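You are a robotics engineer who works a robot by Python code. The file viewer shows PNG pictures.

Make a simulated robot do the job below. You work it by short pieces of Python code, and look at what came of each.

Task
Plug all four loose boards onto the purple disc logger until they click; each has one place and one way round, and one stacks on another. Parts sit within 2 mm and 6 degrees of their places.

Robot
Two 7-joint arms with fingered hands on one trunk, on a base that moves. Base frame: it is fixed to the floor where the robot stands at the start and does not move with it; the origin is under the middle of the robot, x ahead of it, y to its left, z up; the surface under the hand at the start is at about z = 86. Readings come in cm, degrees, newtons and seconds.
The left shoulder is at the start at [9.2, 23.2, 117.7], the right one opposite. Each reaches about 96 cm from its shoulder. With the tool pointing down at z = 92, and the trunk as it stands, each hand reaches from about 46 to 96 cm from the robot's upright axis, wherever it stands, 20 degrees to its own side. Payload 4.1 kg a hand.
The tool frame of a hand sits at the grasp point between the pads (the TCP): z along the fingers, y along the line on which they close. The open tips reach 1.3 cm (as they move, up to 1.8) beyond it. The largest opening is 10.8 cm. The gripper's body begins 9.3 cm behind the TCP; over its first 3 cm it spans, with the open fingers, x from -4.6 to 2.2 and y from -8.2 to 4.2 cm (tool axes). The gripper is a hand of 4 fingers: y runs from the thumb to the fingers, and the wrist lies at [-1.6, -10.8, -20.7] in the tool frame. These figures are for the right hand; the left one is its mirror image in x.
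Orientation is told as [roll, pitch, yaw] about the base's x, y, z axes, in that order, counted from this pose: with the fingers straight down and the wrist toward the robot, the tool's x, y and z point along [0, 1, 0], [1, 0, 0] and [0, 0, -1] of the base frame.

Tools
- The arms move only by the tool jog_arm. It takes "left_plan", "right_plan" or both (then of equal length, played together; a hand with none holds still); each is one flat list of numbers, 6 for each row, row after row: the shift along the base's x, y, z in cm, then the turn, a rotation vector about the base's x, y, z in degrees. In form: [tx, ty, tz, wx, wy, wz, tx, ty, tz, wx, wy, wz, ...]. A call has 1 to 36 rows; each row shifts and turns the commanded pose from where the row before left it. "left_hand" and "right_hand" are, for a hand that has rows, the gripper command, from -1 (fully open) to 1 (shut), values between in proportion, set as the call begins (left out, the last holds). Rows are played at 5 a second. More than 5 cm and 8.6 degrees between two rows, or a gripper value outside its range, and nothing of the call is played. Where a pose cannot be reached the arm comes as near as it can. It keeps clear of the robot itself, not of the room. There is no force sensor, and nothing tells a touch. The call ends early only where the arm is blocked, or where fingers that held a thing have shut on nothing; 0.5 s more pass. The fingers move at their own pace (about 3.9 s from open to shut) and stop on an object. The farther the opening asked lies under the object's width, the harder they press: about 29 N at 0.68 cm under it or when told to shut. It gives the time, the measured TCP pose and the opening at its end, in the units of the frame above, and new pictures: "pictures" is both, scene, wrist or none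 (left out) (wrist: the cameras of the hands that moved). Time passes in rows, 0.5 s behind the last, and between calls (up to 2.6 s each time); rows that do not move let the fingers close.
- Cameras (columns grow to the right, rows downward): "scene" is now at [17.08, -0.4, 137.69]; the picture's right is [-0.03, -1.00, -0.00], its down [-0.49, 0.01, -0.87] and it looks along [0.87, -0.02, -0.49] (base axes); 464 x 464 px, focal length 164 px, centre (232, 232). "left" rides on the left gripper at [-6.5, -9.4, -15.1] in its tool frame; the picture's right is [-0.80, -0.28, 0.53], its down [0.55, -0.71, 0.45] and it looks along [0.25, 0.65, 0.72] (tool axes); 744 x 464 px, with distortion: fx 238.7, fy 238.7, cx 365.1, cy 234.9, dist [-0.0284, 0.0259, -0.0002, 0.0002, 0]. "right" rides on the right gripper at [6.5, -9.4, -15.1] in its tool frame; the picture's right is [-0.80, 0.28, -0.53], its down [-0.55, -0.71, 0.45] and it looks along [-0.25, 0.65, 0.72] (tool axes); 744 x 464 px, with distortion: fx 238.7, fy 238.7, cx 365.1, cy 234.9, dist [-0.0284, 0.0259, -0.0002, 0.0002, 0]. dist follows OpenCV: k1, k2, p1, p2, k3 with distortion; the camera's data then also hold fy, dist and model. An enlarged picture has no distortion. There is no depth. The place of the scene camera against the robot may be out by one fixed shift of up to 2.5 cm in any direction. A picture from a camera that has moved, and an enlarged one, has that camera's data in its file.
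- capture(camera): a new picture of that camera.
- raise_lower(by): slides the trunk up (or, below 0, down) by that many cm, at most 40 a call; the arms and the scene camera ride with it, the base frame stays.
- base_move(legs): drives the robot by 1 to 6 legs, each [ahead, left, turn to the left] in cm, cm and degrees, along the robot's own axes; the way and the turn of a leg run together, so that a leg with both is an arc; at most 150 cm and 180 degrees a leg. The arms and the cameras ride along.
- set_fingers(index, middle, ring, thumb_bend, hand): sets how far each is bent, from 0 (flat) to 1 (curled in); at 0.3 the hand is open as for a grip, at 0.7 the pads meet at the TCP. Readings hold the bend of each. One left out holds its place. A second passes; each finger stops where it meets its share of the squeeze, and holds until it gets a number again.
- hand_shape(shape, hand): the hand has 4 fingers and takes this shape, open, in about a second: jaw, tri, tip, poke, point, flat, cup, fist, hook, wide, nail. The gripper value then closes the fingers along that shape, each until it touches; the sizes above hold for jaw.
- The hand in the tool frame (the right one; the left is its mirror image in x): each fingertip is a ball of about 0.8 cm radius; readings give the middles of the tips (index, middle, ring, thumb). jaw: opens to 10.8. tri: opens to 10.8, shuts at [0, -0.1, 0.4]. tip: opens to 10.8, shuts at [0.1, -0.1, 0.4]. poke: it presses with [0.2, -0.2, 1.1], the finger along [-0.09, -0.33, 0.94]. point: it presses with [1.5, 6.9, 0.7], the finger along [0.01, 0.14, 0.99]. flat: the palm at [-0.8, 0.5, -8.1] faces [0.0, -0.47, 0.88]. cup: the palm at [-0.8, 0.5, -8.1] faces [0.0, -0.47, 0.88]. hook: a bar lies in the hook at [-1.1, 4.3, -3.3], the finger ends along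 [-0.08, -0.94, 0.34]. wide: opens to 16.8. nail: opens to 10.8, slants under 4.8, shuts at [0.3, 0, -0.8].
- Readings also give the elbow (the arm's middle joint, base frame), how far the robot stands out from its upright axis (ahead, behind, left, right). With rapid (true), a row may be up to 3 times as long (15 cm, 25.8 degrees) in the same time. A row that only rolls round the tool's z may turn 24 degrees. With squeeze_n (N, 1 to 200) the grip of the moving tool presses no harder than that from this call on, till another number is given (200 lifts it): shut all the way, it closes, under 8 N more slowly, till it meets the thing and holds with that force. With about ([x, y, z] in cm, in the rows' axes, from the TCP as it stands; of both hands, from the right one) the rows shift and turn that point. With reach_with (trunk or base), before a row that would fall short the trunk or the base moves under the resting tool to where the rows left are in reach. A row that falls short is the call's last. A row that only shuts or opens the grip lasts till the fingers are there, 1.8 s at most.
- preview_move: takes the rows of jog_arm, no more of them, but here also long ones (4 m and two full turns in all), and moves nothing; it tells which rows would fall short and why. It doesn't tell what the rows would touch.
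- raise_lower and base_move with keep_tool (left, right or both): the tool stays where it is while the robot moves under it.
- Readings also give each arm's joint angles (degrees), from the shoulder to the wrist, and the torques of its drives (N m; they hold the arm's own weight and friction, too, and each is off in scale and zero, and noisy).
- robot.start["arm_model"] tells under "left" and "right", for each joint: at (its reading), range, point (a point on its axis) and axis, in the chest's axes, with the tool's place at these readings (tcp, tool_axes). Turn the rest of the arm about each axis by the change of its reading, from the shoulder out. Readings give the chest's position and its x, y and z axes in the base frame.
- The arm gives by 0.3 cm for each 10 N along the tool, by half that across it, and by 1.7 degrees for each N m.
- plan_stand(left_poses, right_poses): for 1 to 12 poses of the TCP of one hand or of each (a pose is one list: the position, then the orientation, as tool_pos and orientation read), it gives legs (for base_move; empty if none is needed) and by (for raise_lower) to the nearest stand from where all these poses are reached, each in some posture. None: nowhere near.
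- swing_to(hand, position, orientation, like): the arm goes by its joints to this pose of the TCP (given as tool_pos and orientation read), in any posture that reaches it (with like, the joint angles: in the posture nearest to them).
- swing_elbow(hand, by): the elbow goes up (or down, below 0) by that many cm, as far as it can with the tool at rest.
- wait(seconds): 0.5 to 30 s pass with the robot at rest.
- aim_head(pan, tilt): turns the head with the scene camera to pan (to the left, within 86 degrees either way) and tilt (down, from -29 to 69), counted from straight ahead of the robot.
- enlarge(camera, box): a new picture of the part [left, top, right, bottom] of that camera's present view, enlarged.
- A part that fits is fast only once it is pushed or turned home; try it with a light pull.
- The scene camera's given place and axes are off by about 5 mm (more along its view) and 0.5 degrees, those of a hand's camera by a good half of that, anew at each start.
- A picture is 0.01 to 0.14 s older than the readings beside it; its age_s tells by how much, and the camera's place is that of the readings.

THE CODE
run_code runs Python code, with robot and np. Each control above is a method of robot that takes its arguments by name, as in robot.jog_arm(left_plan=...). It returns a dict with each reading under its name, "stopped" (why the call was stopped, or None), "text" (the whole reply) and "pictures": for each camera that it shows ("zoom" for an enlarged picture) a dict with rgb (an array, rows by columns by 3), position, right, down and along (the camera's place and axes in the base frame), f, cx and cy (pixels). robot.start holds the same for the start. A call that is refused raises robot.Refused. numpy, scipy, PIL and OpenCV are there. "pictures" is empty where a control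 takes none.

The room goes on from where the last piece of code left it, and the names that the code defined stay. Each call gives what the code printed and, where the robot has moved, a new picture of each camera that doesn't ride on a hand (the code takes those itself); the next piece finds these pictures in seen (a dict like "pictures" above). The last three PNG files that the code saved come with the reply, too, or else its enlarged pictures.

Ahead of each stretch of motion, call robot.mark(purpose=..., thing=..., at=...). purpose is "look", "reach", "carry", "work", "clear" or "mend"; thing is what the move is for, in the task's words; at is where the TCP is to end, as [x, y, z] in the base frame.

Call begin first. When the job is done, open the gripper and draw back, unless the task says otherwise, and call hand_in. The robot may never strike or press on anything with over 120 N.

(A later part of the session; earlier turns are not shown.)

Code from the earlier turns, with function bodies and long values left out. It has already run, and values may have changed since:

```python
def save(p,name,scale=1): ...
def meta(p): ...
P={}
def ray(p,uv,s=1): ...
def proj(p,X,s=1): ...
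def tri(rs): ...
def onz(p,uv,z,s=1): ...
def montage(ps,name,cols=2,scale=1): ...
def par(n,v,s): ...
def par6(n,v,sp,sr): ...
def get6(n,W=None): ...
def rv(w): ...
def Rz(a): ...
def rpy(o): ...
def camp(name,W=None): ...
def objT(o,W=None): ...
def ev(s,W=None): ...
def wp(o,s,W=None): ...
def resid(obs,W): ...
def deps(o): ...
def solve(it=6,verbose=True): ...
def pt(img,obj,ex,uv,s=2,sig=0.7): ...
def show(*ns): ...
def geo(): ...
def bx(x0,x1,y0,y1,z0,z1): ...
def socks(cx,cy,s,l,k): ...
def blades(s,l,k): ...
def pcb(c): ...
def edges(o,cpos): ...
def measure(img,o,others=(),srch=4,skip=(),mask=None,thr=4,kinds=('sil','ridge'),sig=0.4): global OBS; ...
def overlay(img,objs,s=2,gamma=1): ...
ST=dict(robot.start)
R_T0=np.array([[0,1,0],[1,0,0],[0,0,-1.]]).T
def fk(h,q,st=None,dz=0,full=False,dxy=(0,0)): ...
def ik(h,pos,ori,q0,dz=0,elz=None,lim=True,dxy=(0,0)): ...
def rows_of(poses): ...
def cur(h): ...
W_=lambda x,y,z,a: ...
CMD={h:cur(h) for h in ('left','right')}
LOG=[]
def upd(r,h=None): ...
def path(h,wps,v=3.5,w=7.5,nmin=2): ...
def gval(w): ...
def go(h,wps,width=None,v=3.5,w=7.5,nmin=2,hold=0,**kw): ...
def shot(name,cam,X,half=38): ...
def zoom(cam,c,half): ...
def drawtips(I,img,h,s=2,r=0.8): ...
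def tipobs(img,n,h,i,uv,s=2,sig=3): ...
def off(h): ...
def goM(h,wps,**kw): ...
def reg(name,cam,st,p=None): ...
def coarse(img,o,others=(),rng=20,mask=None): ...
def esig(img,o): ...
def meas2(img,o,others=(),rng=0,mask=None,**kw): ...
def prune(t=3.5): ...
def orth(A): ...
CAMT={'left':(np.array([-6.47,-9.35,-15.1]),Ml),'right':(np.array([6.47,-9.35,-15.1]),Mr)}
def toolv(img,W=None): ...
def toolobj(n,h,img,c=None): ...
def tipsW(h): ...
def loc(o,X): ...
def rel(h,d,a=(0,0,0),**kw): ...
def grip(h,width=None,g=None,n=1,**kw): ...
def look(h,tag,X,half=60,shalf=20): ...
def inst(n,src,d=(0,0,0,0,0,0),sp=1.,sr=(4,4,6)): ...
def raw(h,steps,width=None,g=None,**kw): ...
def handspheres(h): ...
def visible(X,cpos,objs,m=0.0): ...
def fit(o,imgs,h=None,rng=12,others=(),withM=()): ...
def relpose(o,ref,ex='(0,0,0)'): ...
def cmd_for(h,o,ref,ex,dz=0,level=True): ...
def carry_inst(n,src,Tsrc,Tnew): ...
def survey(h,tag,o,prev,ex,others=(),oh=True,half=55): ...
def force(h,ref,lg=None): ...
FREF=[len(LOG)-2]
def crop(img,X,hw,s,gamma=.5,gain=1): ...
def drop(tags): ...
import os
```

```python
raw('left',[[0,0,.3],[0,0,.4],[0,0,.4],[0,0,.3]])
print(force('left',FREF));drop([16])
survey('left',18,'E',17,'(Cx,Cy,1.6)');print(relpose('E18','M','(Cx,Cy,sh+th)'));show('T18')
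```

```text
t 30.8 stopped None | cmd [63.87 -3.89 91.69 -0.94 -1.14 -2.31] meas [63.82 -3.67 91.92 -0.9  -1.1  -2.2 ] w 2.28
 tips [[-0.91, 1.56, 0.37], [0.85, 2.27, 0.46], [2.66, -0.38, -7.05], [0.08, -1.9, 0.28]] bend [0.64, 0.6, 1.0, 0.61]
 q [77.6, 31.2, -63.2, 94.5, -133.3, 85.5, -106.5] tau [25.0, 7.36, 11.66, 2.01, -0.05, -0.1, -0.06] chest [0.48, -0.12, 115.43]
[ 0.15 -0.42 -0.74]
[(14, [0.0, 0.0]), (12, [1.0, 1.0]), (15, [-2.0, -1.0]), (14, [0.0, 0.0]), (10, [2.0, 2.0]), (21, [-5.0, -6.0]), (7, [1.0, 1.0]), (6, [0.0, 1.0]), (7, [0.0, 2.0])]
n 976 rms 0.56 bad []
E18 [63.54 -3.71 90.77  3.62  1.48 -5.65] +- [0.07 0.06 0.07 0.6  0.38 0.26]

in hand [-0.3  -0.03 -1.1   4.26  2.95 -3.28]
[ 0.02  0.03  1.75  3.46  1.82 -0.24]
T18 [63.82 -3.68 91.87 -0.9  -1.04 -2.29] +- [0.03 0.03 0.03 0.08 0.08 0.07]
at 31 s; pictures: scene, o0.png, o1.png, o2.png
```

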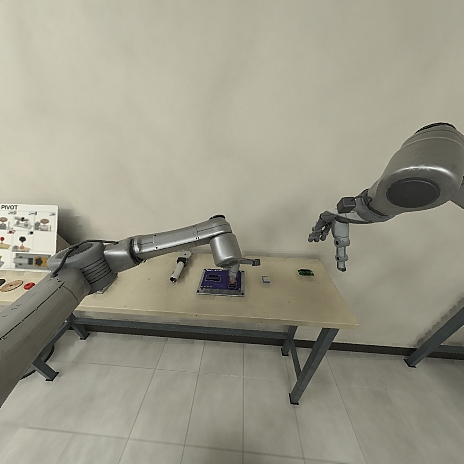

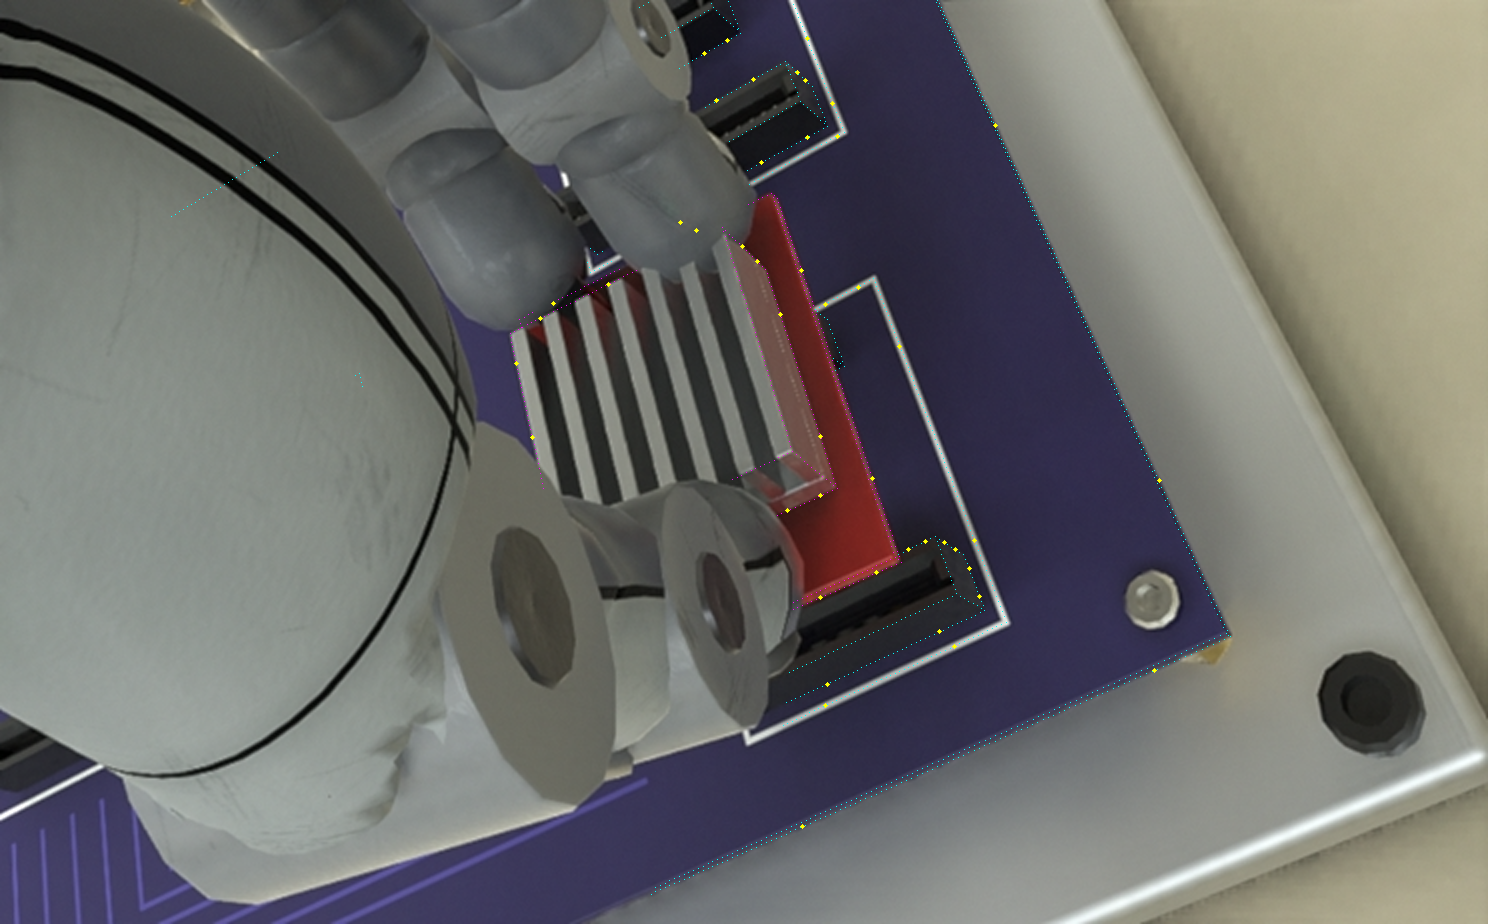

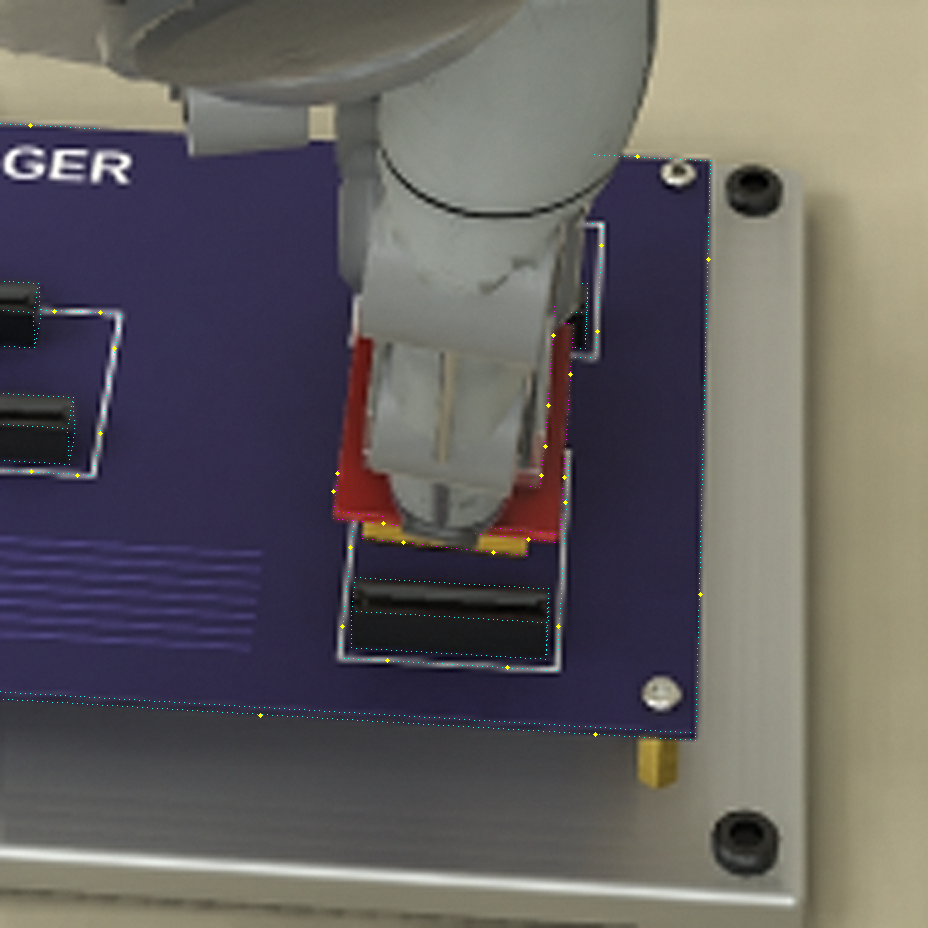

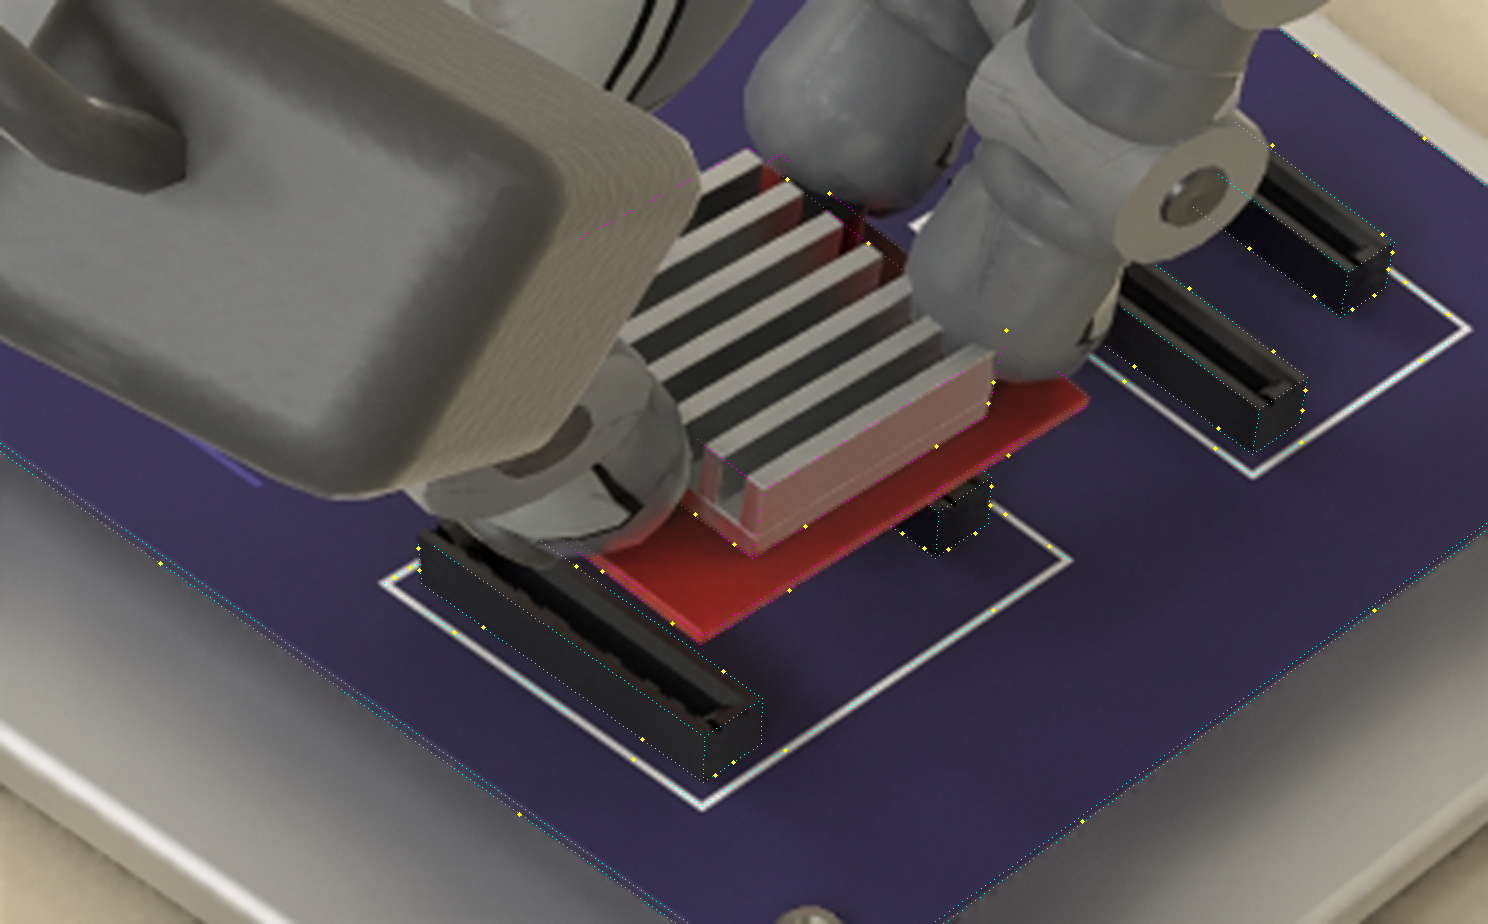

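```python
FREF.append(len(LOG)-1)
raw('left',[[0,-.07,-.4],[0,0,-.45],[0,0,-.25],[0,0,-.2],[0,0,-.2]])
print(force('left',FREF));drop([17])
survey('left',19,'E',18,'(Cx,Cy,1.3)');p=relpose('E19','M','(Cx,Cy,sh+th)');print(p)
last=19
if p[2]<.58:
    for k in (20,21):
        raw('left',[[0,0.02,-.2]]);F=force('left',FREF);drop([k-2])
        survey('left',k,'E',k-1,'(Cx,Cy,1.3)');print('>>>',F,relpose(f'E{k}','M','(Cx,Cy,sh+th)'));last=k
for f in ('o0.png','o1.png'): os.remove(f)
```

```text
t 32.3 stopped None | cmd [63.87 -3.96 90.19 -0.94 -1.14 -2.31] meas [63.84 -3.84 90.58 -0.9  -1.2  -2.2 ] w 2.35
 tips [[-0.93, 1.49, 0.4], [0.87, 2.11, 0.36], [2.66, -0.38, -7.05], [0.1, -2.01, 0.32]] bend [0.65, 0.61, 1.0, 0.6]
 q [76.1, 30.5, -63.0, 94.0, -134.9, 85.1, -106.8] tau [22.31, 6.14, 9.46, 1.47, -0.14, -0.05, -0.13] chest [0.37, -0.13, 115.39]
[-1.38  0.79  5.65]
[(12, [1.0, -2.0]), (12, [1.0, 1.0]), (12, [-2.0, -1.0]), (9, [1.0, -5.0]), (9, [1.0, 2.0]), (17, [-4.0, -5.0]), (8, [-5.0, 2.0]), (5, [-3.0, 1.0]), (8, [-5.0, -5.0])]
n 978 rms 0.55 bad []
E19 [63.53 -3.8  89.6   4.06  1.27 -5.7 ] +- [0.07 0.06 0.07 0.62 0.39 0.26]

in hand [-0.37 -0.01 -1.08  4.7   2.92 -3.34]
[ 0.01 -0.06  0.58  3.91  1.66 -0.29]
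t 33.0 stopped None | cmd [63.87 -3.94 89.99 -0.94 -1.14 -2.31] meas [63.82 -3.87 90.6  -0.9  -1.1  -2.2 ] w 2.34
 tips [[-0.93, 1.49, 0.4], [0.87, 2.11, 0.36], [2.66, -0.38, -7.05], [0.1, -2.01, 0.32]] bend [0.65, 0.61, 1.0, 0.6]
 q [76.0, 30.5, -63.1, 94.0, -135.0, 85.0, -106.8] tau [21.53, 6.15, 8.91, 1.25, -0.06, -0.09, -0.15] chest [0.37, -0.13, 115.39]
[(12, [0.0, 1.0]), (12, [1.0, 1.0]), (12, [-2.0, -1.0]), (8, [-1.0, 0.0]), (9, [1.0, 2.0]), (20, [-4.0, -6.0]), (8, [-4.0, -1.0]), (4, [-3.0, 3.0]), (8, [-2.0, -3.0])]
n 964 rms 0.56 bad []
E20 [63.53 -3.81 89.49  4.03  1.17 -5.67] +- [0.07 0.06 0.07 0.64 0.39 0.26]

in hand [-0.37 -0.01 -1.08  4.68  2.77 -3.28]
>>> [-1.66  1.09  7.26] [ 0.01 -0.06  0.48  3.89  1.56 -0.26]
t 33.7 stopped None | cmd [63.87 -3.92 89.79 -0.94 -1.14 -2.31] meas [63.89 -3.83 90.38 -1.   -1.2  -2.2 ] w 2.34
 tips [[-0.93, 1.49, 0.4], [0.87, 2.11, 0.36], [2.66, -0.38, -7.05], [0.1, -2.01, 0.32]] bend [0.65, 0.61, 1.0, 0.6]
 q [75.9, 30.4, -63.2, 94.0, -135.3, 84.8, -106.7] tau [20.47, 5.47, 7.85, 1.55, 0.22, -0.03, -0.11] chest [0.33, -0.12, 115.39]
[(11, [2.0, 1.0]), (12, [1.0, 1.0]), (13, [1.0, 1.0]), (9, [3.0, 2.0]), (9, [1.0, 2.0]), (17, [5.0, 2.0]), (8, [-2.0, 2.0]), (5, [-1.0, -1.0]), (8, [-3.0, -1.0])]
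n 957 rms 0.57 bad []
E21 [63.5  -3.82 89.35  3.62  0.84 -5.69] +- [0.07 0.06 0.07 0.62 0.39 0.26]

in hand [-0.38 -0.01 -1.08  4.43  2.58 -3.3 ]
>>> [-0.91  1.51  9.41] [-0.   -0.08  0.34  3.52  1.19 -0.3 ]
at 34 s; pictures: scene, o2.png
```

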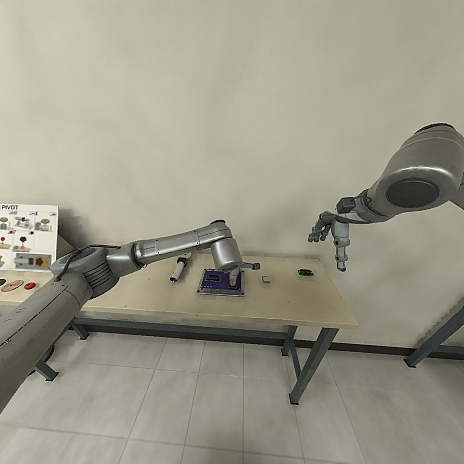

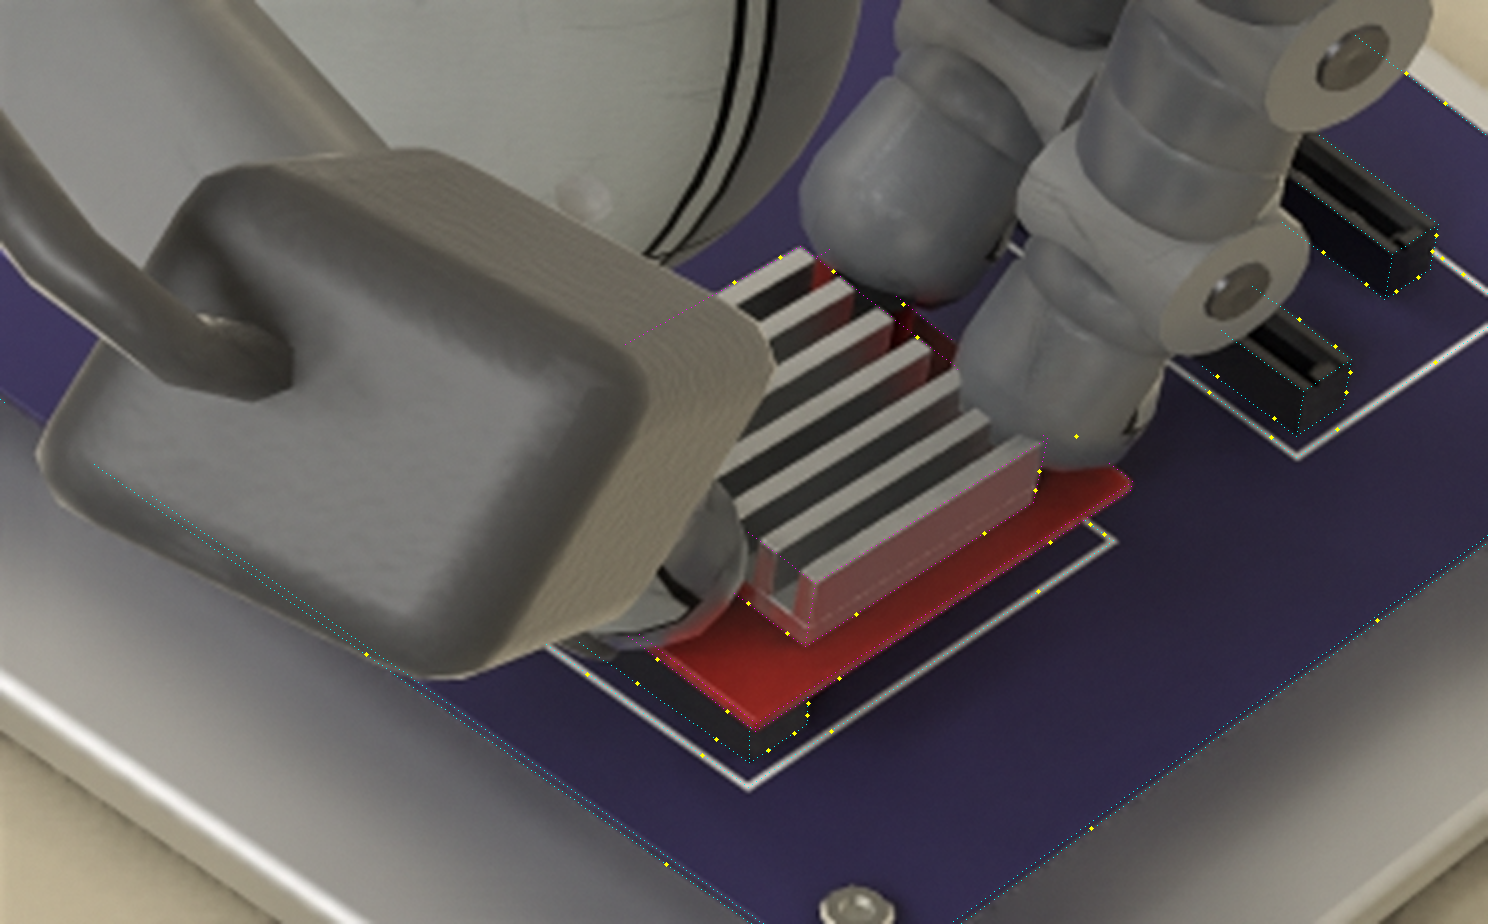

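```python
raw('left',[[0,.03,-.3,-.5,-.2],[0,0,-.4,-.5,-.2],[0,0,-.45],[0,0,-.4]]);F=force('left',FREF);drop([20])
survey('left',22,'E',21,'(Cx,Cy,1.3)');print('>>>',F,relpose('E22','M','(Cx,Cy,sh+th)'));show('T22')
for f in ('o0.png','o1.png'): os.remove(f)
```

```text
t 35.0 stopped None | cmd [63.87 -3.89 88.24 -1.94 -1.54 -2.31] meas [63.77 -3.68 90.28 -2.5  -2.4  -2.1 ] w 2.4
 tips [[-0.9, 1.54, 0.29], [0.86, 2.05, 0.45], [2.66, -0.38, -7.05], [0.02, -2.11, 0.32]] bend [0.66, 0.61, 1.0, 0.6]
 q [75.1, 30.9, -63.2, 94.6, -136.4, 83.3, -105.7] tau [7.18, 2.24, -3.19, -0.63, 1.83, 0.9, -0.44] chest [-0.03, -0.1, 115.45]
[(12, [2.0, 2.0]), (11, [1.0, 1.0]), (13, [-3.0, 0.0]), (9, [1.0, 1.0]), (9, [1.0, 2.0]), (17, [-8.0, -3.0]), (8, [-1.0, -4.0]), (3, [2.0, -2.0]), (8, [4.0, -2.0])]
n 955 rms 0.57 bad []
E22 [63.48 -3.77 89.21 -0.02 -0.3  -5.73] +- [0.07 0.06 0.07 0.71 0.4  0.28]

in hand [-0.42 -0.   -1.07  2.3   2.3  -3.51]
>>> [-1.61  3.51 36.26] [-0.02 -0.04  0.21  0.01 -0.3  -0.36]
T22 [63.86 -3.74 90.3  -2.54 -2.35 -2.18] +- [0.03 0.03 0.04 0.1  0.09 0.07]
at 35 s; pictures: scene, o2.png
```

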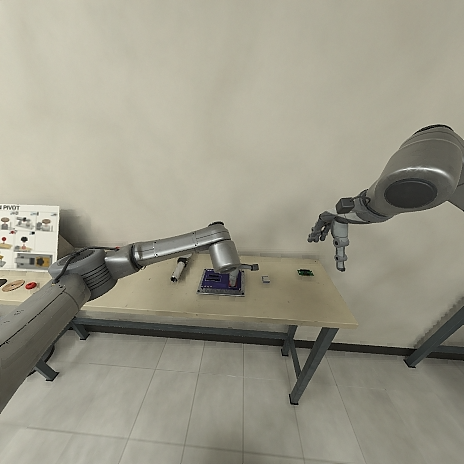

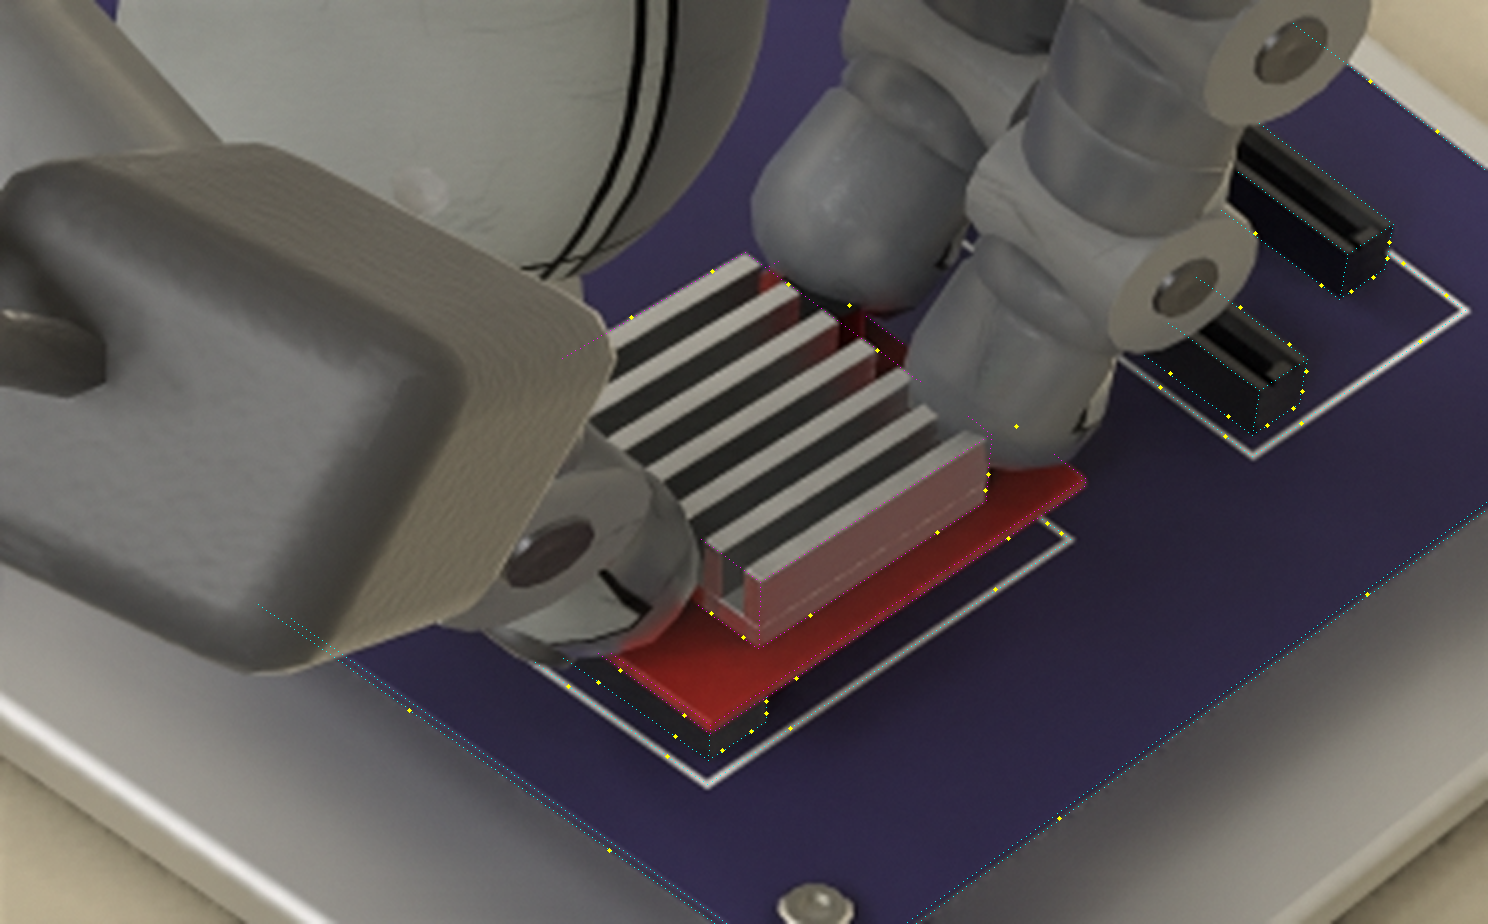

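```python
raw('left',[[0,0,.7],[0,0,.7],[0,0,.3],[0,0,.15],[0,0,.12]]);F=force('left',FREF);drop([21])
survey('left',23,'E',22,'(Cx,Cy,1.3)');print('>>>',F,relpose('E23','M','(Cx,Cy,sh+th)'));show('T23')
for f in ('o0.png','o1.png'): os.remove(f)
```

```text
t 36.5 stopped None | cmd [63.87 -3.89 90.21 -1.94 -1.54 -2.31] meas [63.79 -3.63 90.36 -2.1  -1.7  -2.2 ] w 2.28
 tips [[-0.93, 1.44, 0.4], [0.93, 2.04, 0.49], [2.66, -0.38, -7.05], [0.18, -2.0, 0.35]] bend [0.65, 0.6, 1.0, 0.61]
 q [75.6, 31.3, -63.2, 95.2, -135.4, 84.0, -105.7] tau [23.81, 8.51, 10.71, 1.65, 0.05, 0.55, -0.27] chest [0.49, -0.17, 115.41]
[(12, [-3.0, 0.0]), (11, [1.0, 0.0]), (12, [-2.0, 1.0]), (9, [-6.0, -1.0]), (10, [2.0, 2.0]), (19, [-4.0, -1.0]), (8, [1.0, -7.0]), (4, [3.0, -1.0]), (8, [10.0, 0.0])]
n 957 rms 0.58 bad []
E23 [63.49 -3.74 89.29  1.57  0.7  -5.72] +- [0.07 0.06 0.07 0.74 0.4  0.29]

in hand [-0.35 -0.03 -1.1   3.49  2.65 -3.33]
>>> [ 0.86 -2.74  0.69] [-0.02 -0.03  0.28  1.49  0.85 -0.35]
T23 [63.81 -3.68 90.4  -2.17 -1.59 -2.31] +- [0.03 0.03 0.04 0.1  0.09 0.07]
at 36 s; pictures: scene, o2.png
```

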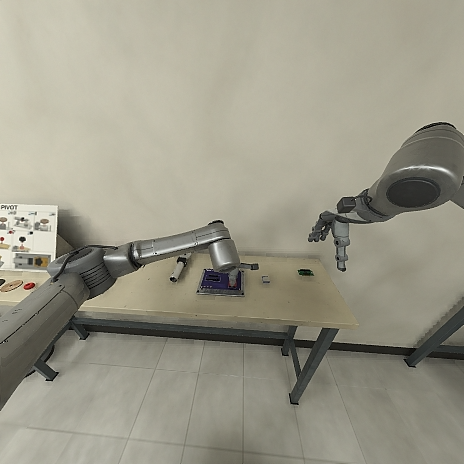

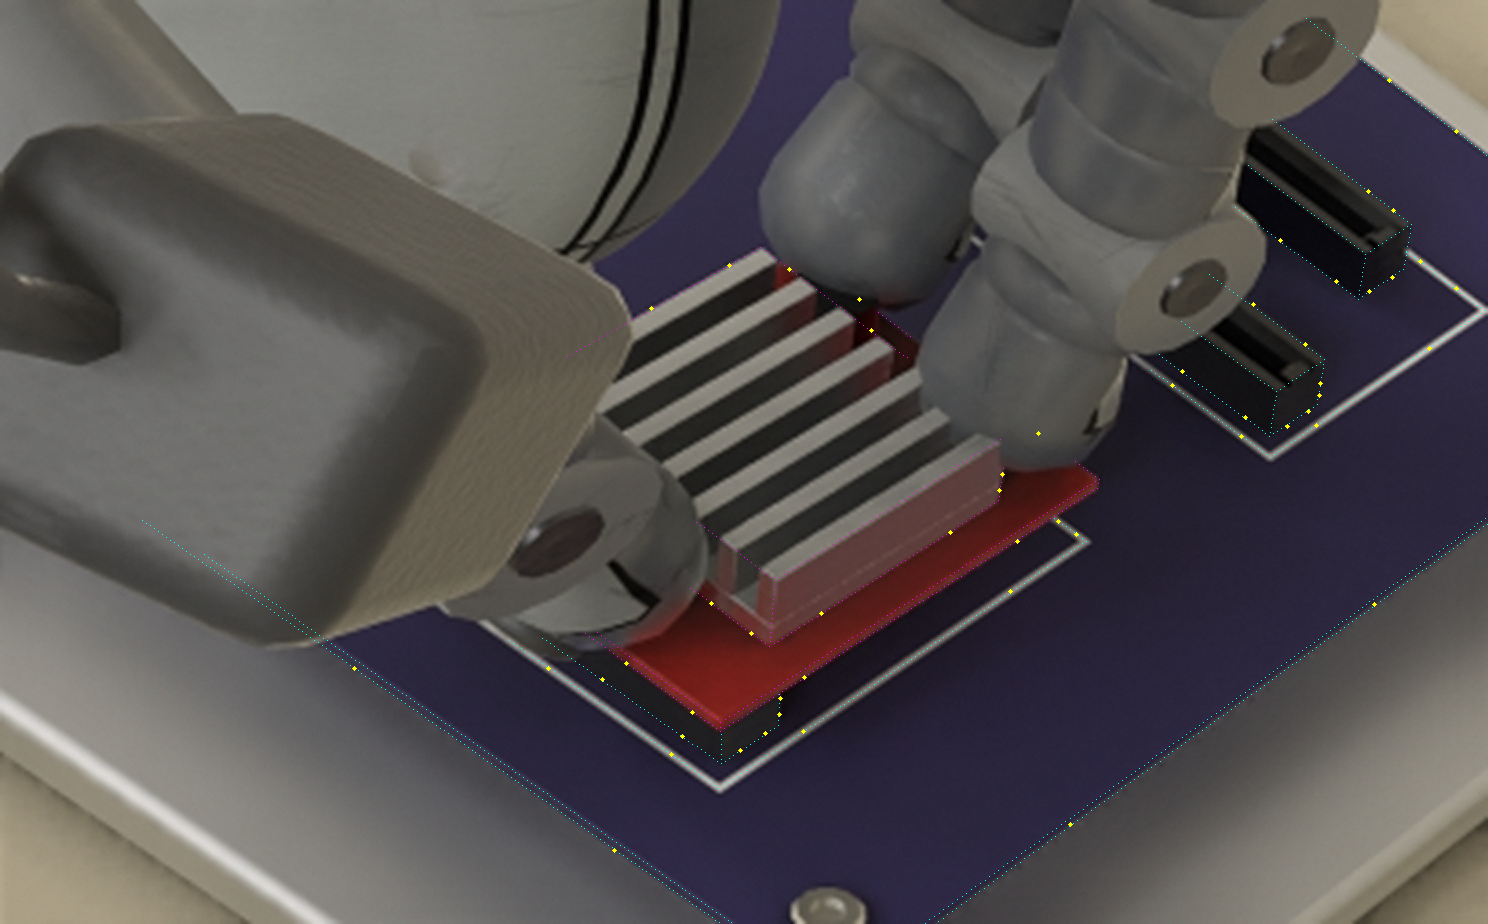

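```python
robot.mark(purpose='clear',thing='red board',at=[63.8,-3.7,90.6])
raw('left',[[0,0,0],[0,0,.15]],width=3.5);F=force('left',FREF);drop([22])
survey('left',24,'E',23,'(Cx,Cy,1.3)');print('>>>',F,relpose('E24','M','(Cx,Cy,sh+th)'));show('T24')
```

```text
t 38.0 stopped None | cmd [63.87 -3.89 90.36 -1.94 -1.54 -2.31] meas [63.75 -3.73 90.52 -1.9  -1.5  -2.1 ] w 3.7
 tips [[-0.91, 2.5, 0.36], [0.92, 2.51, 0.45], [2.66, -0.68, -6.05], [0.22, -2.6, 0.3]] bend [0.57, 0.57, 0.95, 0.56]
 q [75.8, 31.3, -63.2, 95.0, -135.1, 84.2, -105.9] tau [24.71, 6.35, 11.79, 1.46, -0.04, -0.22, -0.1] chest [0.48, -0.12, 115.41]
[(12, [1.0, -2.0]), (12, [1.0, 1.0]), (12, [-1.0, 1.0]), (12, [1.0, -4.0]), (11, [2.0, 1.0]), (20, [-5.0, -2.0]), (8, [-3.0, 0.0]), (4, [-2.0, 0.0]), (8, [-1.0, -2.0])]
n 962 rms 0.56 bad []
E24 [63.5  -3.73 89.31  0.37  0.89 -5.61] +- [0.07 0.06 0.07 0.74 0.35 0.29]

in hand [-0.36 -0.09 -1.22  2.05  2.48 -3.26]
>>> [-0.7   0.59  0.61] [-0.02 -0.01  0.29  0.28  0.92 -0.27]
T24 [63.84 -3.61 90.54 -1.9  -1.38 -2.29] +- [0.03 0.03 0.04 0.1  0.09 0.07]
at 38 s; pictures: scene, o0.png, o1.png, o2.png
```

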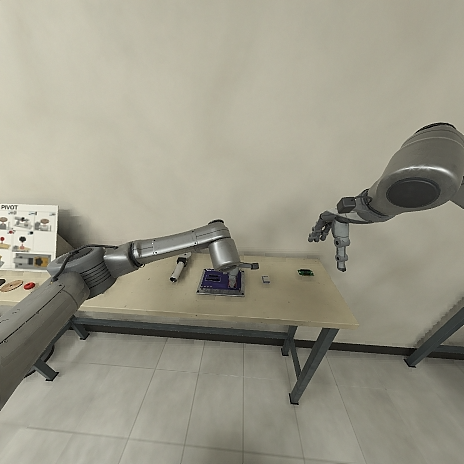

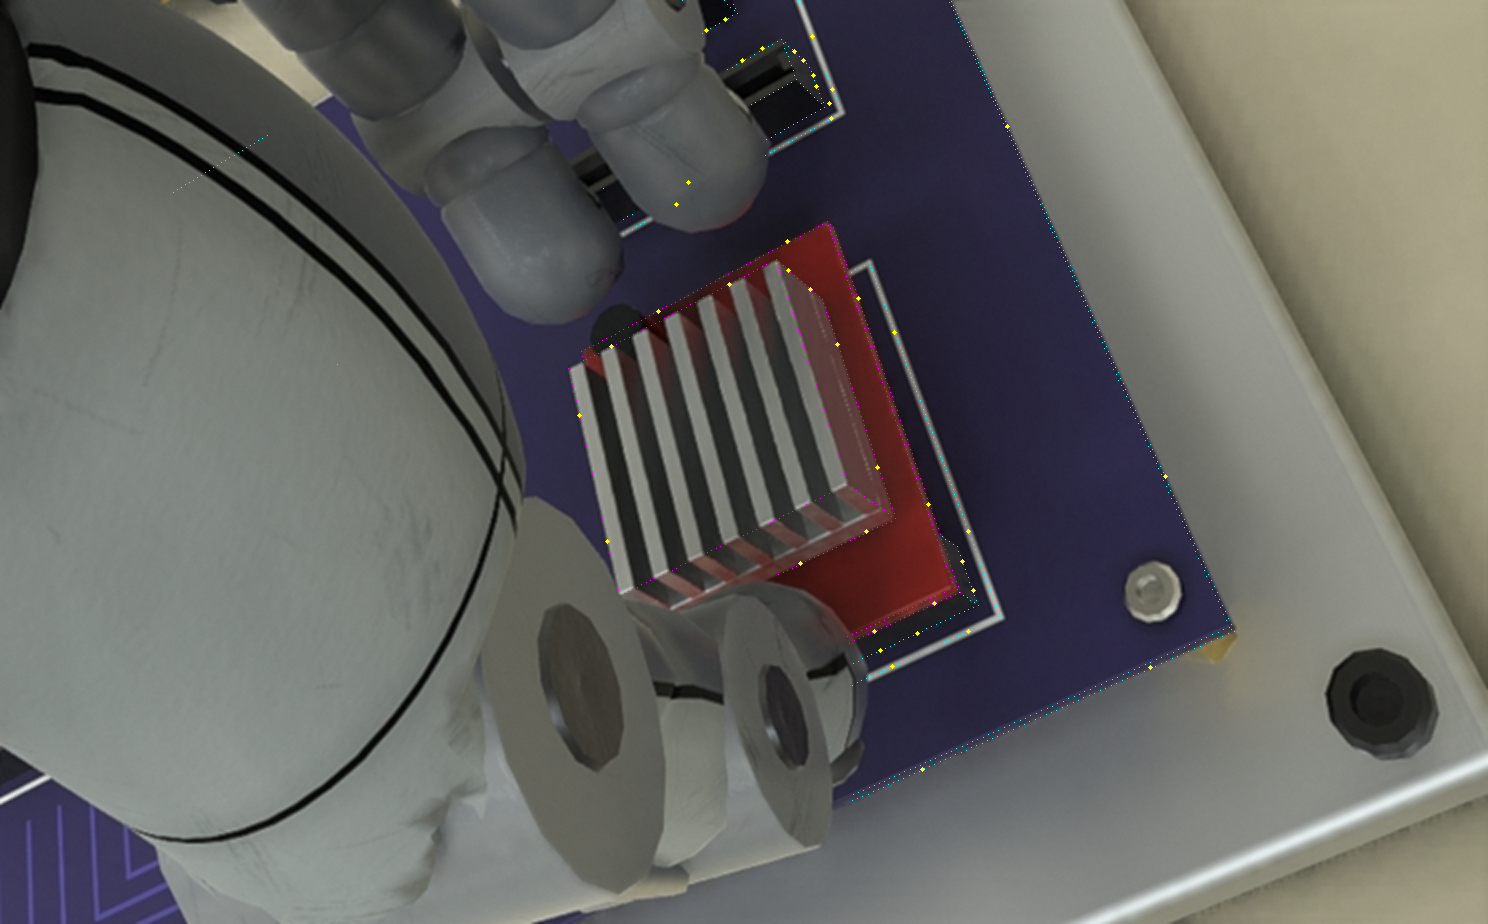

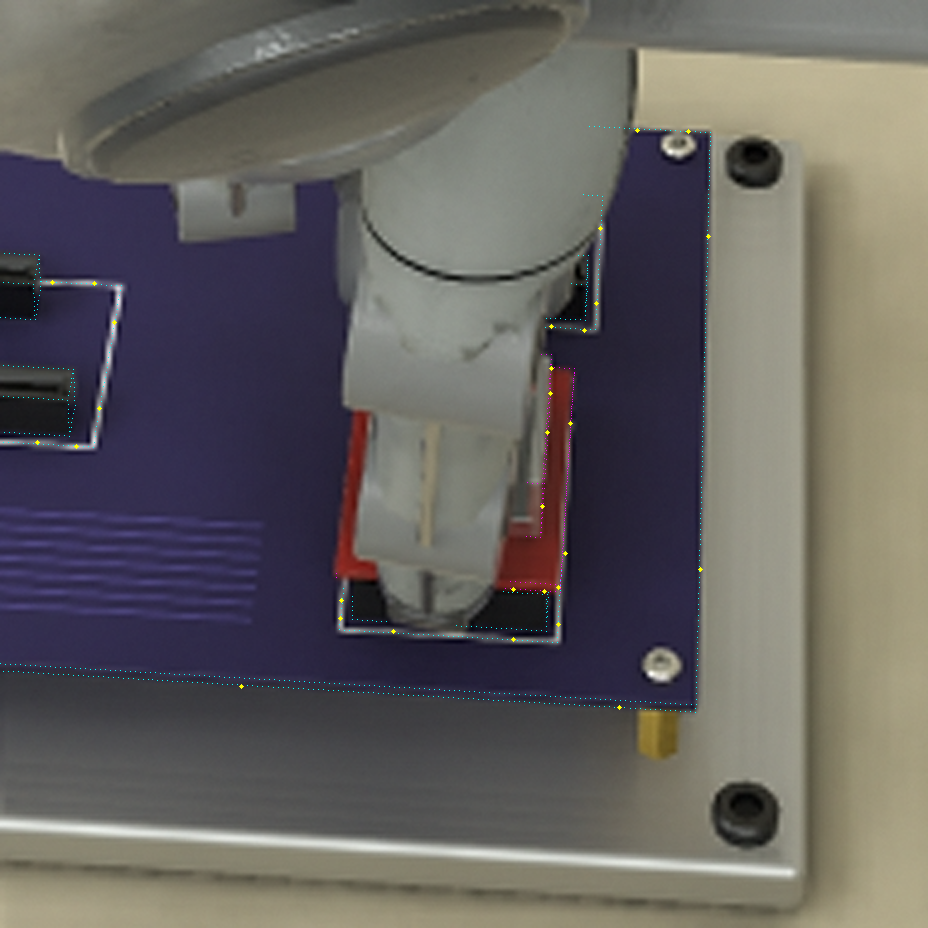

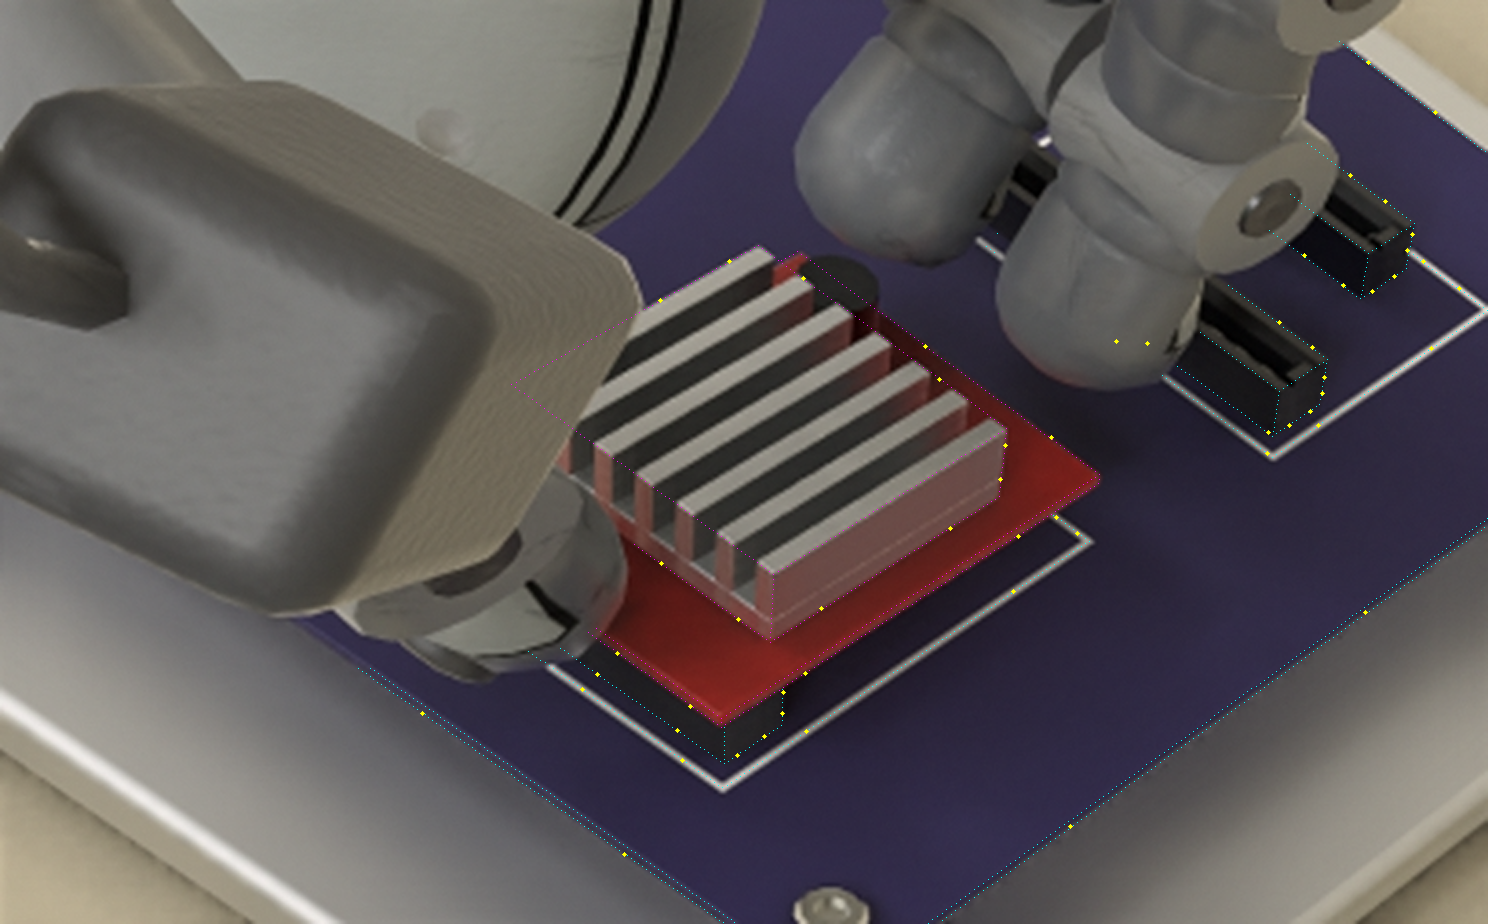

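```python
def go2(wl,wr,widthl=None,widthr=None,v=3.5,w=7.5,**kw):
    n=max(len(path('left',wl,v,w)),len(path('right',wr,v,w)))-1
    Ql=path('left',wl,v,w,n);Qr=path('right',wr,v,w,n);a=dict(left_plan=rows_of(list(Ql)),right_plan=rows_of(list(Qr)))
    if widthl is not None:a['left_hand']=gval(widthl)
    if widthr is not None:a['right_hand']=gval(widthr)
    r=robot.jog_arm(**a,**kw);CMD['left']=Ql[-1].copy();CMD['right']=Qr[-1].copy();upd(r,'right');print('left',CMD['left'],cur('left'),ST['left_joint angles']);return r
def camat(h,pose):
    Rt=rpy(pose[3:])@R_T0;Rc=Rt@CAMT[h][1]
    return dict(position=pose[:3]+Rt@CAMT[h][0],right=Rc[:,0],down=Rc[:,1],along=Rc[:,2],f=238.7,cx=365.1,cy=234.9)
PL=W_(59,23,101,-16)
print(proj(camat('left',PL),[wp('M','(Bx,By,1)'),wp('M','(Ax,Ay,1)'),wp('M','(Cx,Cy,1)'),get6('U0')[:3]]));show('U0','TR0')
robot.mark(purpose='reach',thing='blue board',at=[67.0,-17.8,87.25])
upd(robot.hand_shape(shape='tri',hand='right'))
go2([[63.5,-2.5,94.5,-1.5,-1.2,-3],PL],[W_(64,-19.7,99,1),W_(67.0,-17.8,91,1.3)],widthl=4.6,widthr=4.6)
look('right',25,get6('U0')[:3]+[0,0,1.8],65,24);shot('R25M','right',get6('M')[:3]+[0,-3,0],100);shot('S25M','scene',get6('M')[:3],32)
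fit('U0',['R25','S25'],'right',withM=['R25M','S25M'],others=['E24']);show('T25');print(get6('T25')-CMD['right']);print(loc('U0',tipsW('right')))
save(drawtips(overlay('R25',['U0']),'R25','right'),'o0.png');save(drawtips(overlay('S25',['U0']),'S25','right'),'o1.png')
shot('R25E','right',get6('E24')[:3],50);save(overlay('R25E',['E24','M']),'o2.png')
```

```text
[[518.01 117.91]
 [483.05 169.65]
 [555.53 129.1 ]
 [607.13  55.82]]
U0 [ 66.97 -17.96  86.98  -0.     0.    91.26] +- [0.08 0.06 0.07 0.02 0.02 0.16]
TR0 [ 50.72 -26.98 113.54   0.02   0.1    0.1 ] +- [0.05 0.05 0.05 0.08 0.07 0.07]

t 42.1 stopped None | cmd [ 67.  -17.8  91.    0.    0.    1.3] meas [ 66.71 -17.64  91.15   0.    -0.1    1.  ] w 4.6
 tips [[0.87, 3.06, 0.4], [-1.02, 2.9, 0.41], [-2.73, -0.73, -6.02], [-0.38, -3.17, 0.29]] bend [0.53, 0.53, 0.95, 0.52]
 q [56.9, 51.2, -42.4, 100.2, -132.0, 81.5, -130.4] tau [24.45, 8.66, 8.14, 2.01, 0.24, -0.5, 0.04] chest [0.53, -0.01, 115.51]
left [ 59.  23. 101.  -0.   0. -16.] [ 59.21  23.38 101.07  -0.1    0.   -15.8 ] [65.6, 74.6, -49.5, 111.2, -106.0, 69.3, -142.3]
[(28, [4.0, 2.0]), (15, [1.0, 1.0]), (8, [0.0, -1.0]), (6, [-1.0, -1.0])]
n 1018 rms 0.55 bad []
U0 [ 66.96 -17.96  86.98  -0.     0.    91.24] +- [0.08 0.06 0.07 0.02 0.02 0.15]

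T25 [ 66.81 -17.53  91.1   -0.01  -0.11   1.1 ] +- [0.05 0.05 0.05 0.08 0.09 0.06]

[-0.19  0.27  0.1  -0.01 -0.11 -0.2 ]
[[ 1.29 -2.92  3.73]
 [-0.6  -2.75  3.72]
 [-2.3   0.89 10.14]
 [ 0.06  3.31  3.83]]
at 42 s; pictures: scene, o0.png, o1.png, o2.png
```

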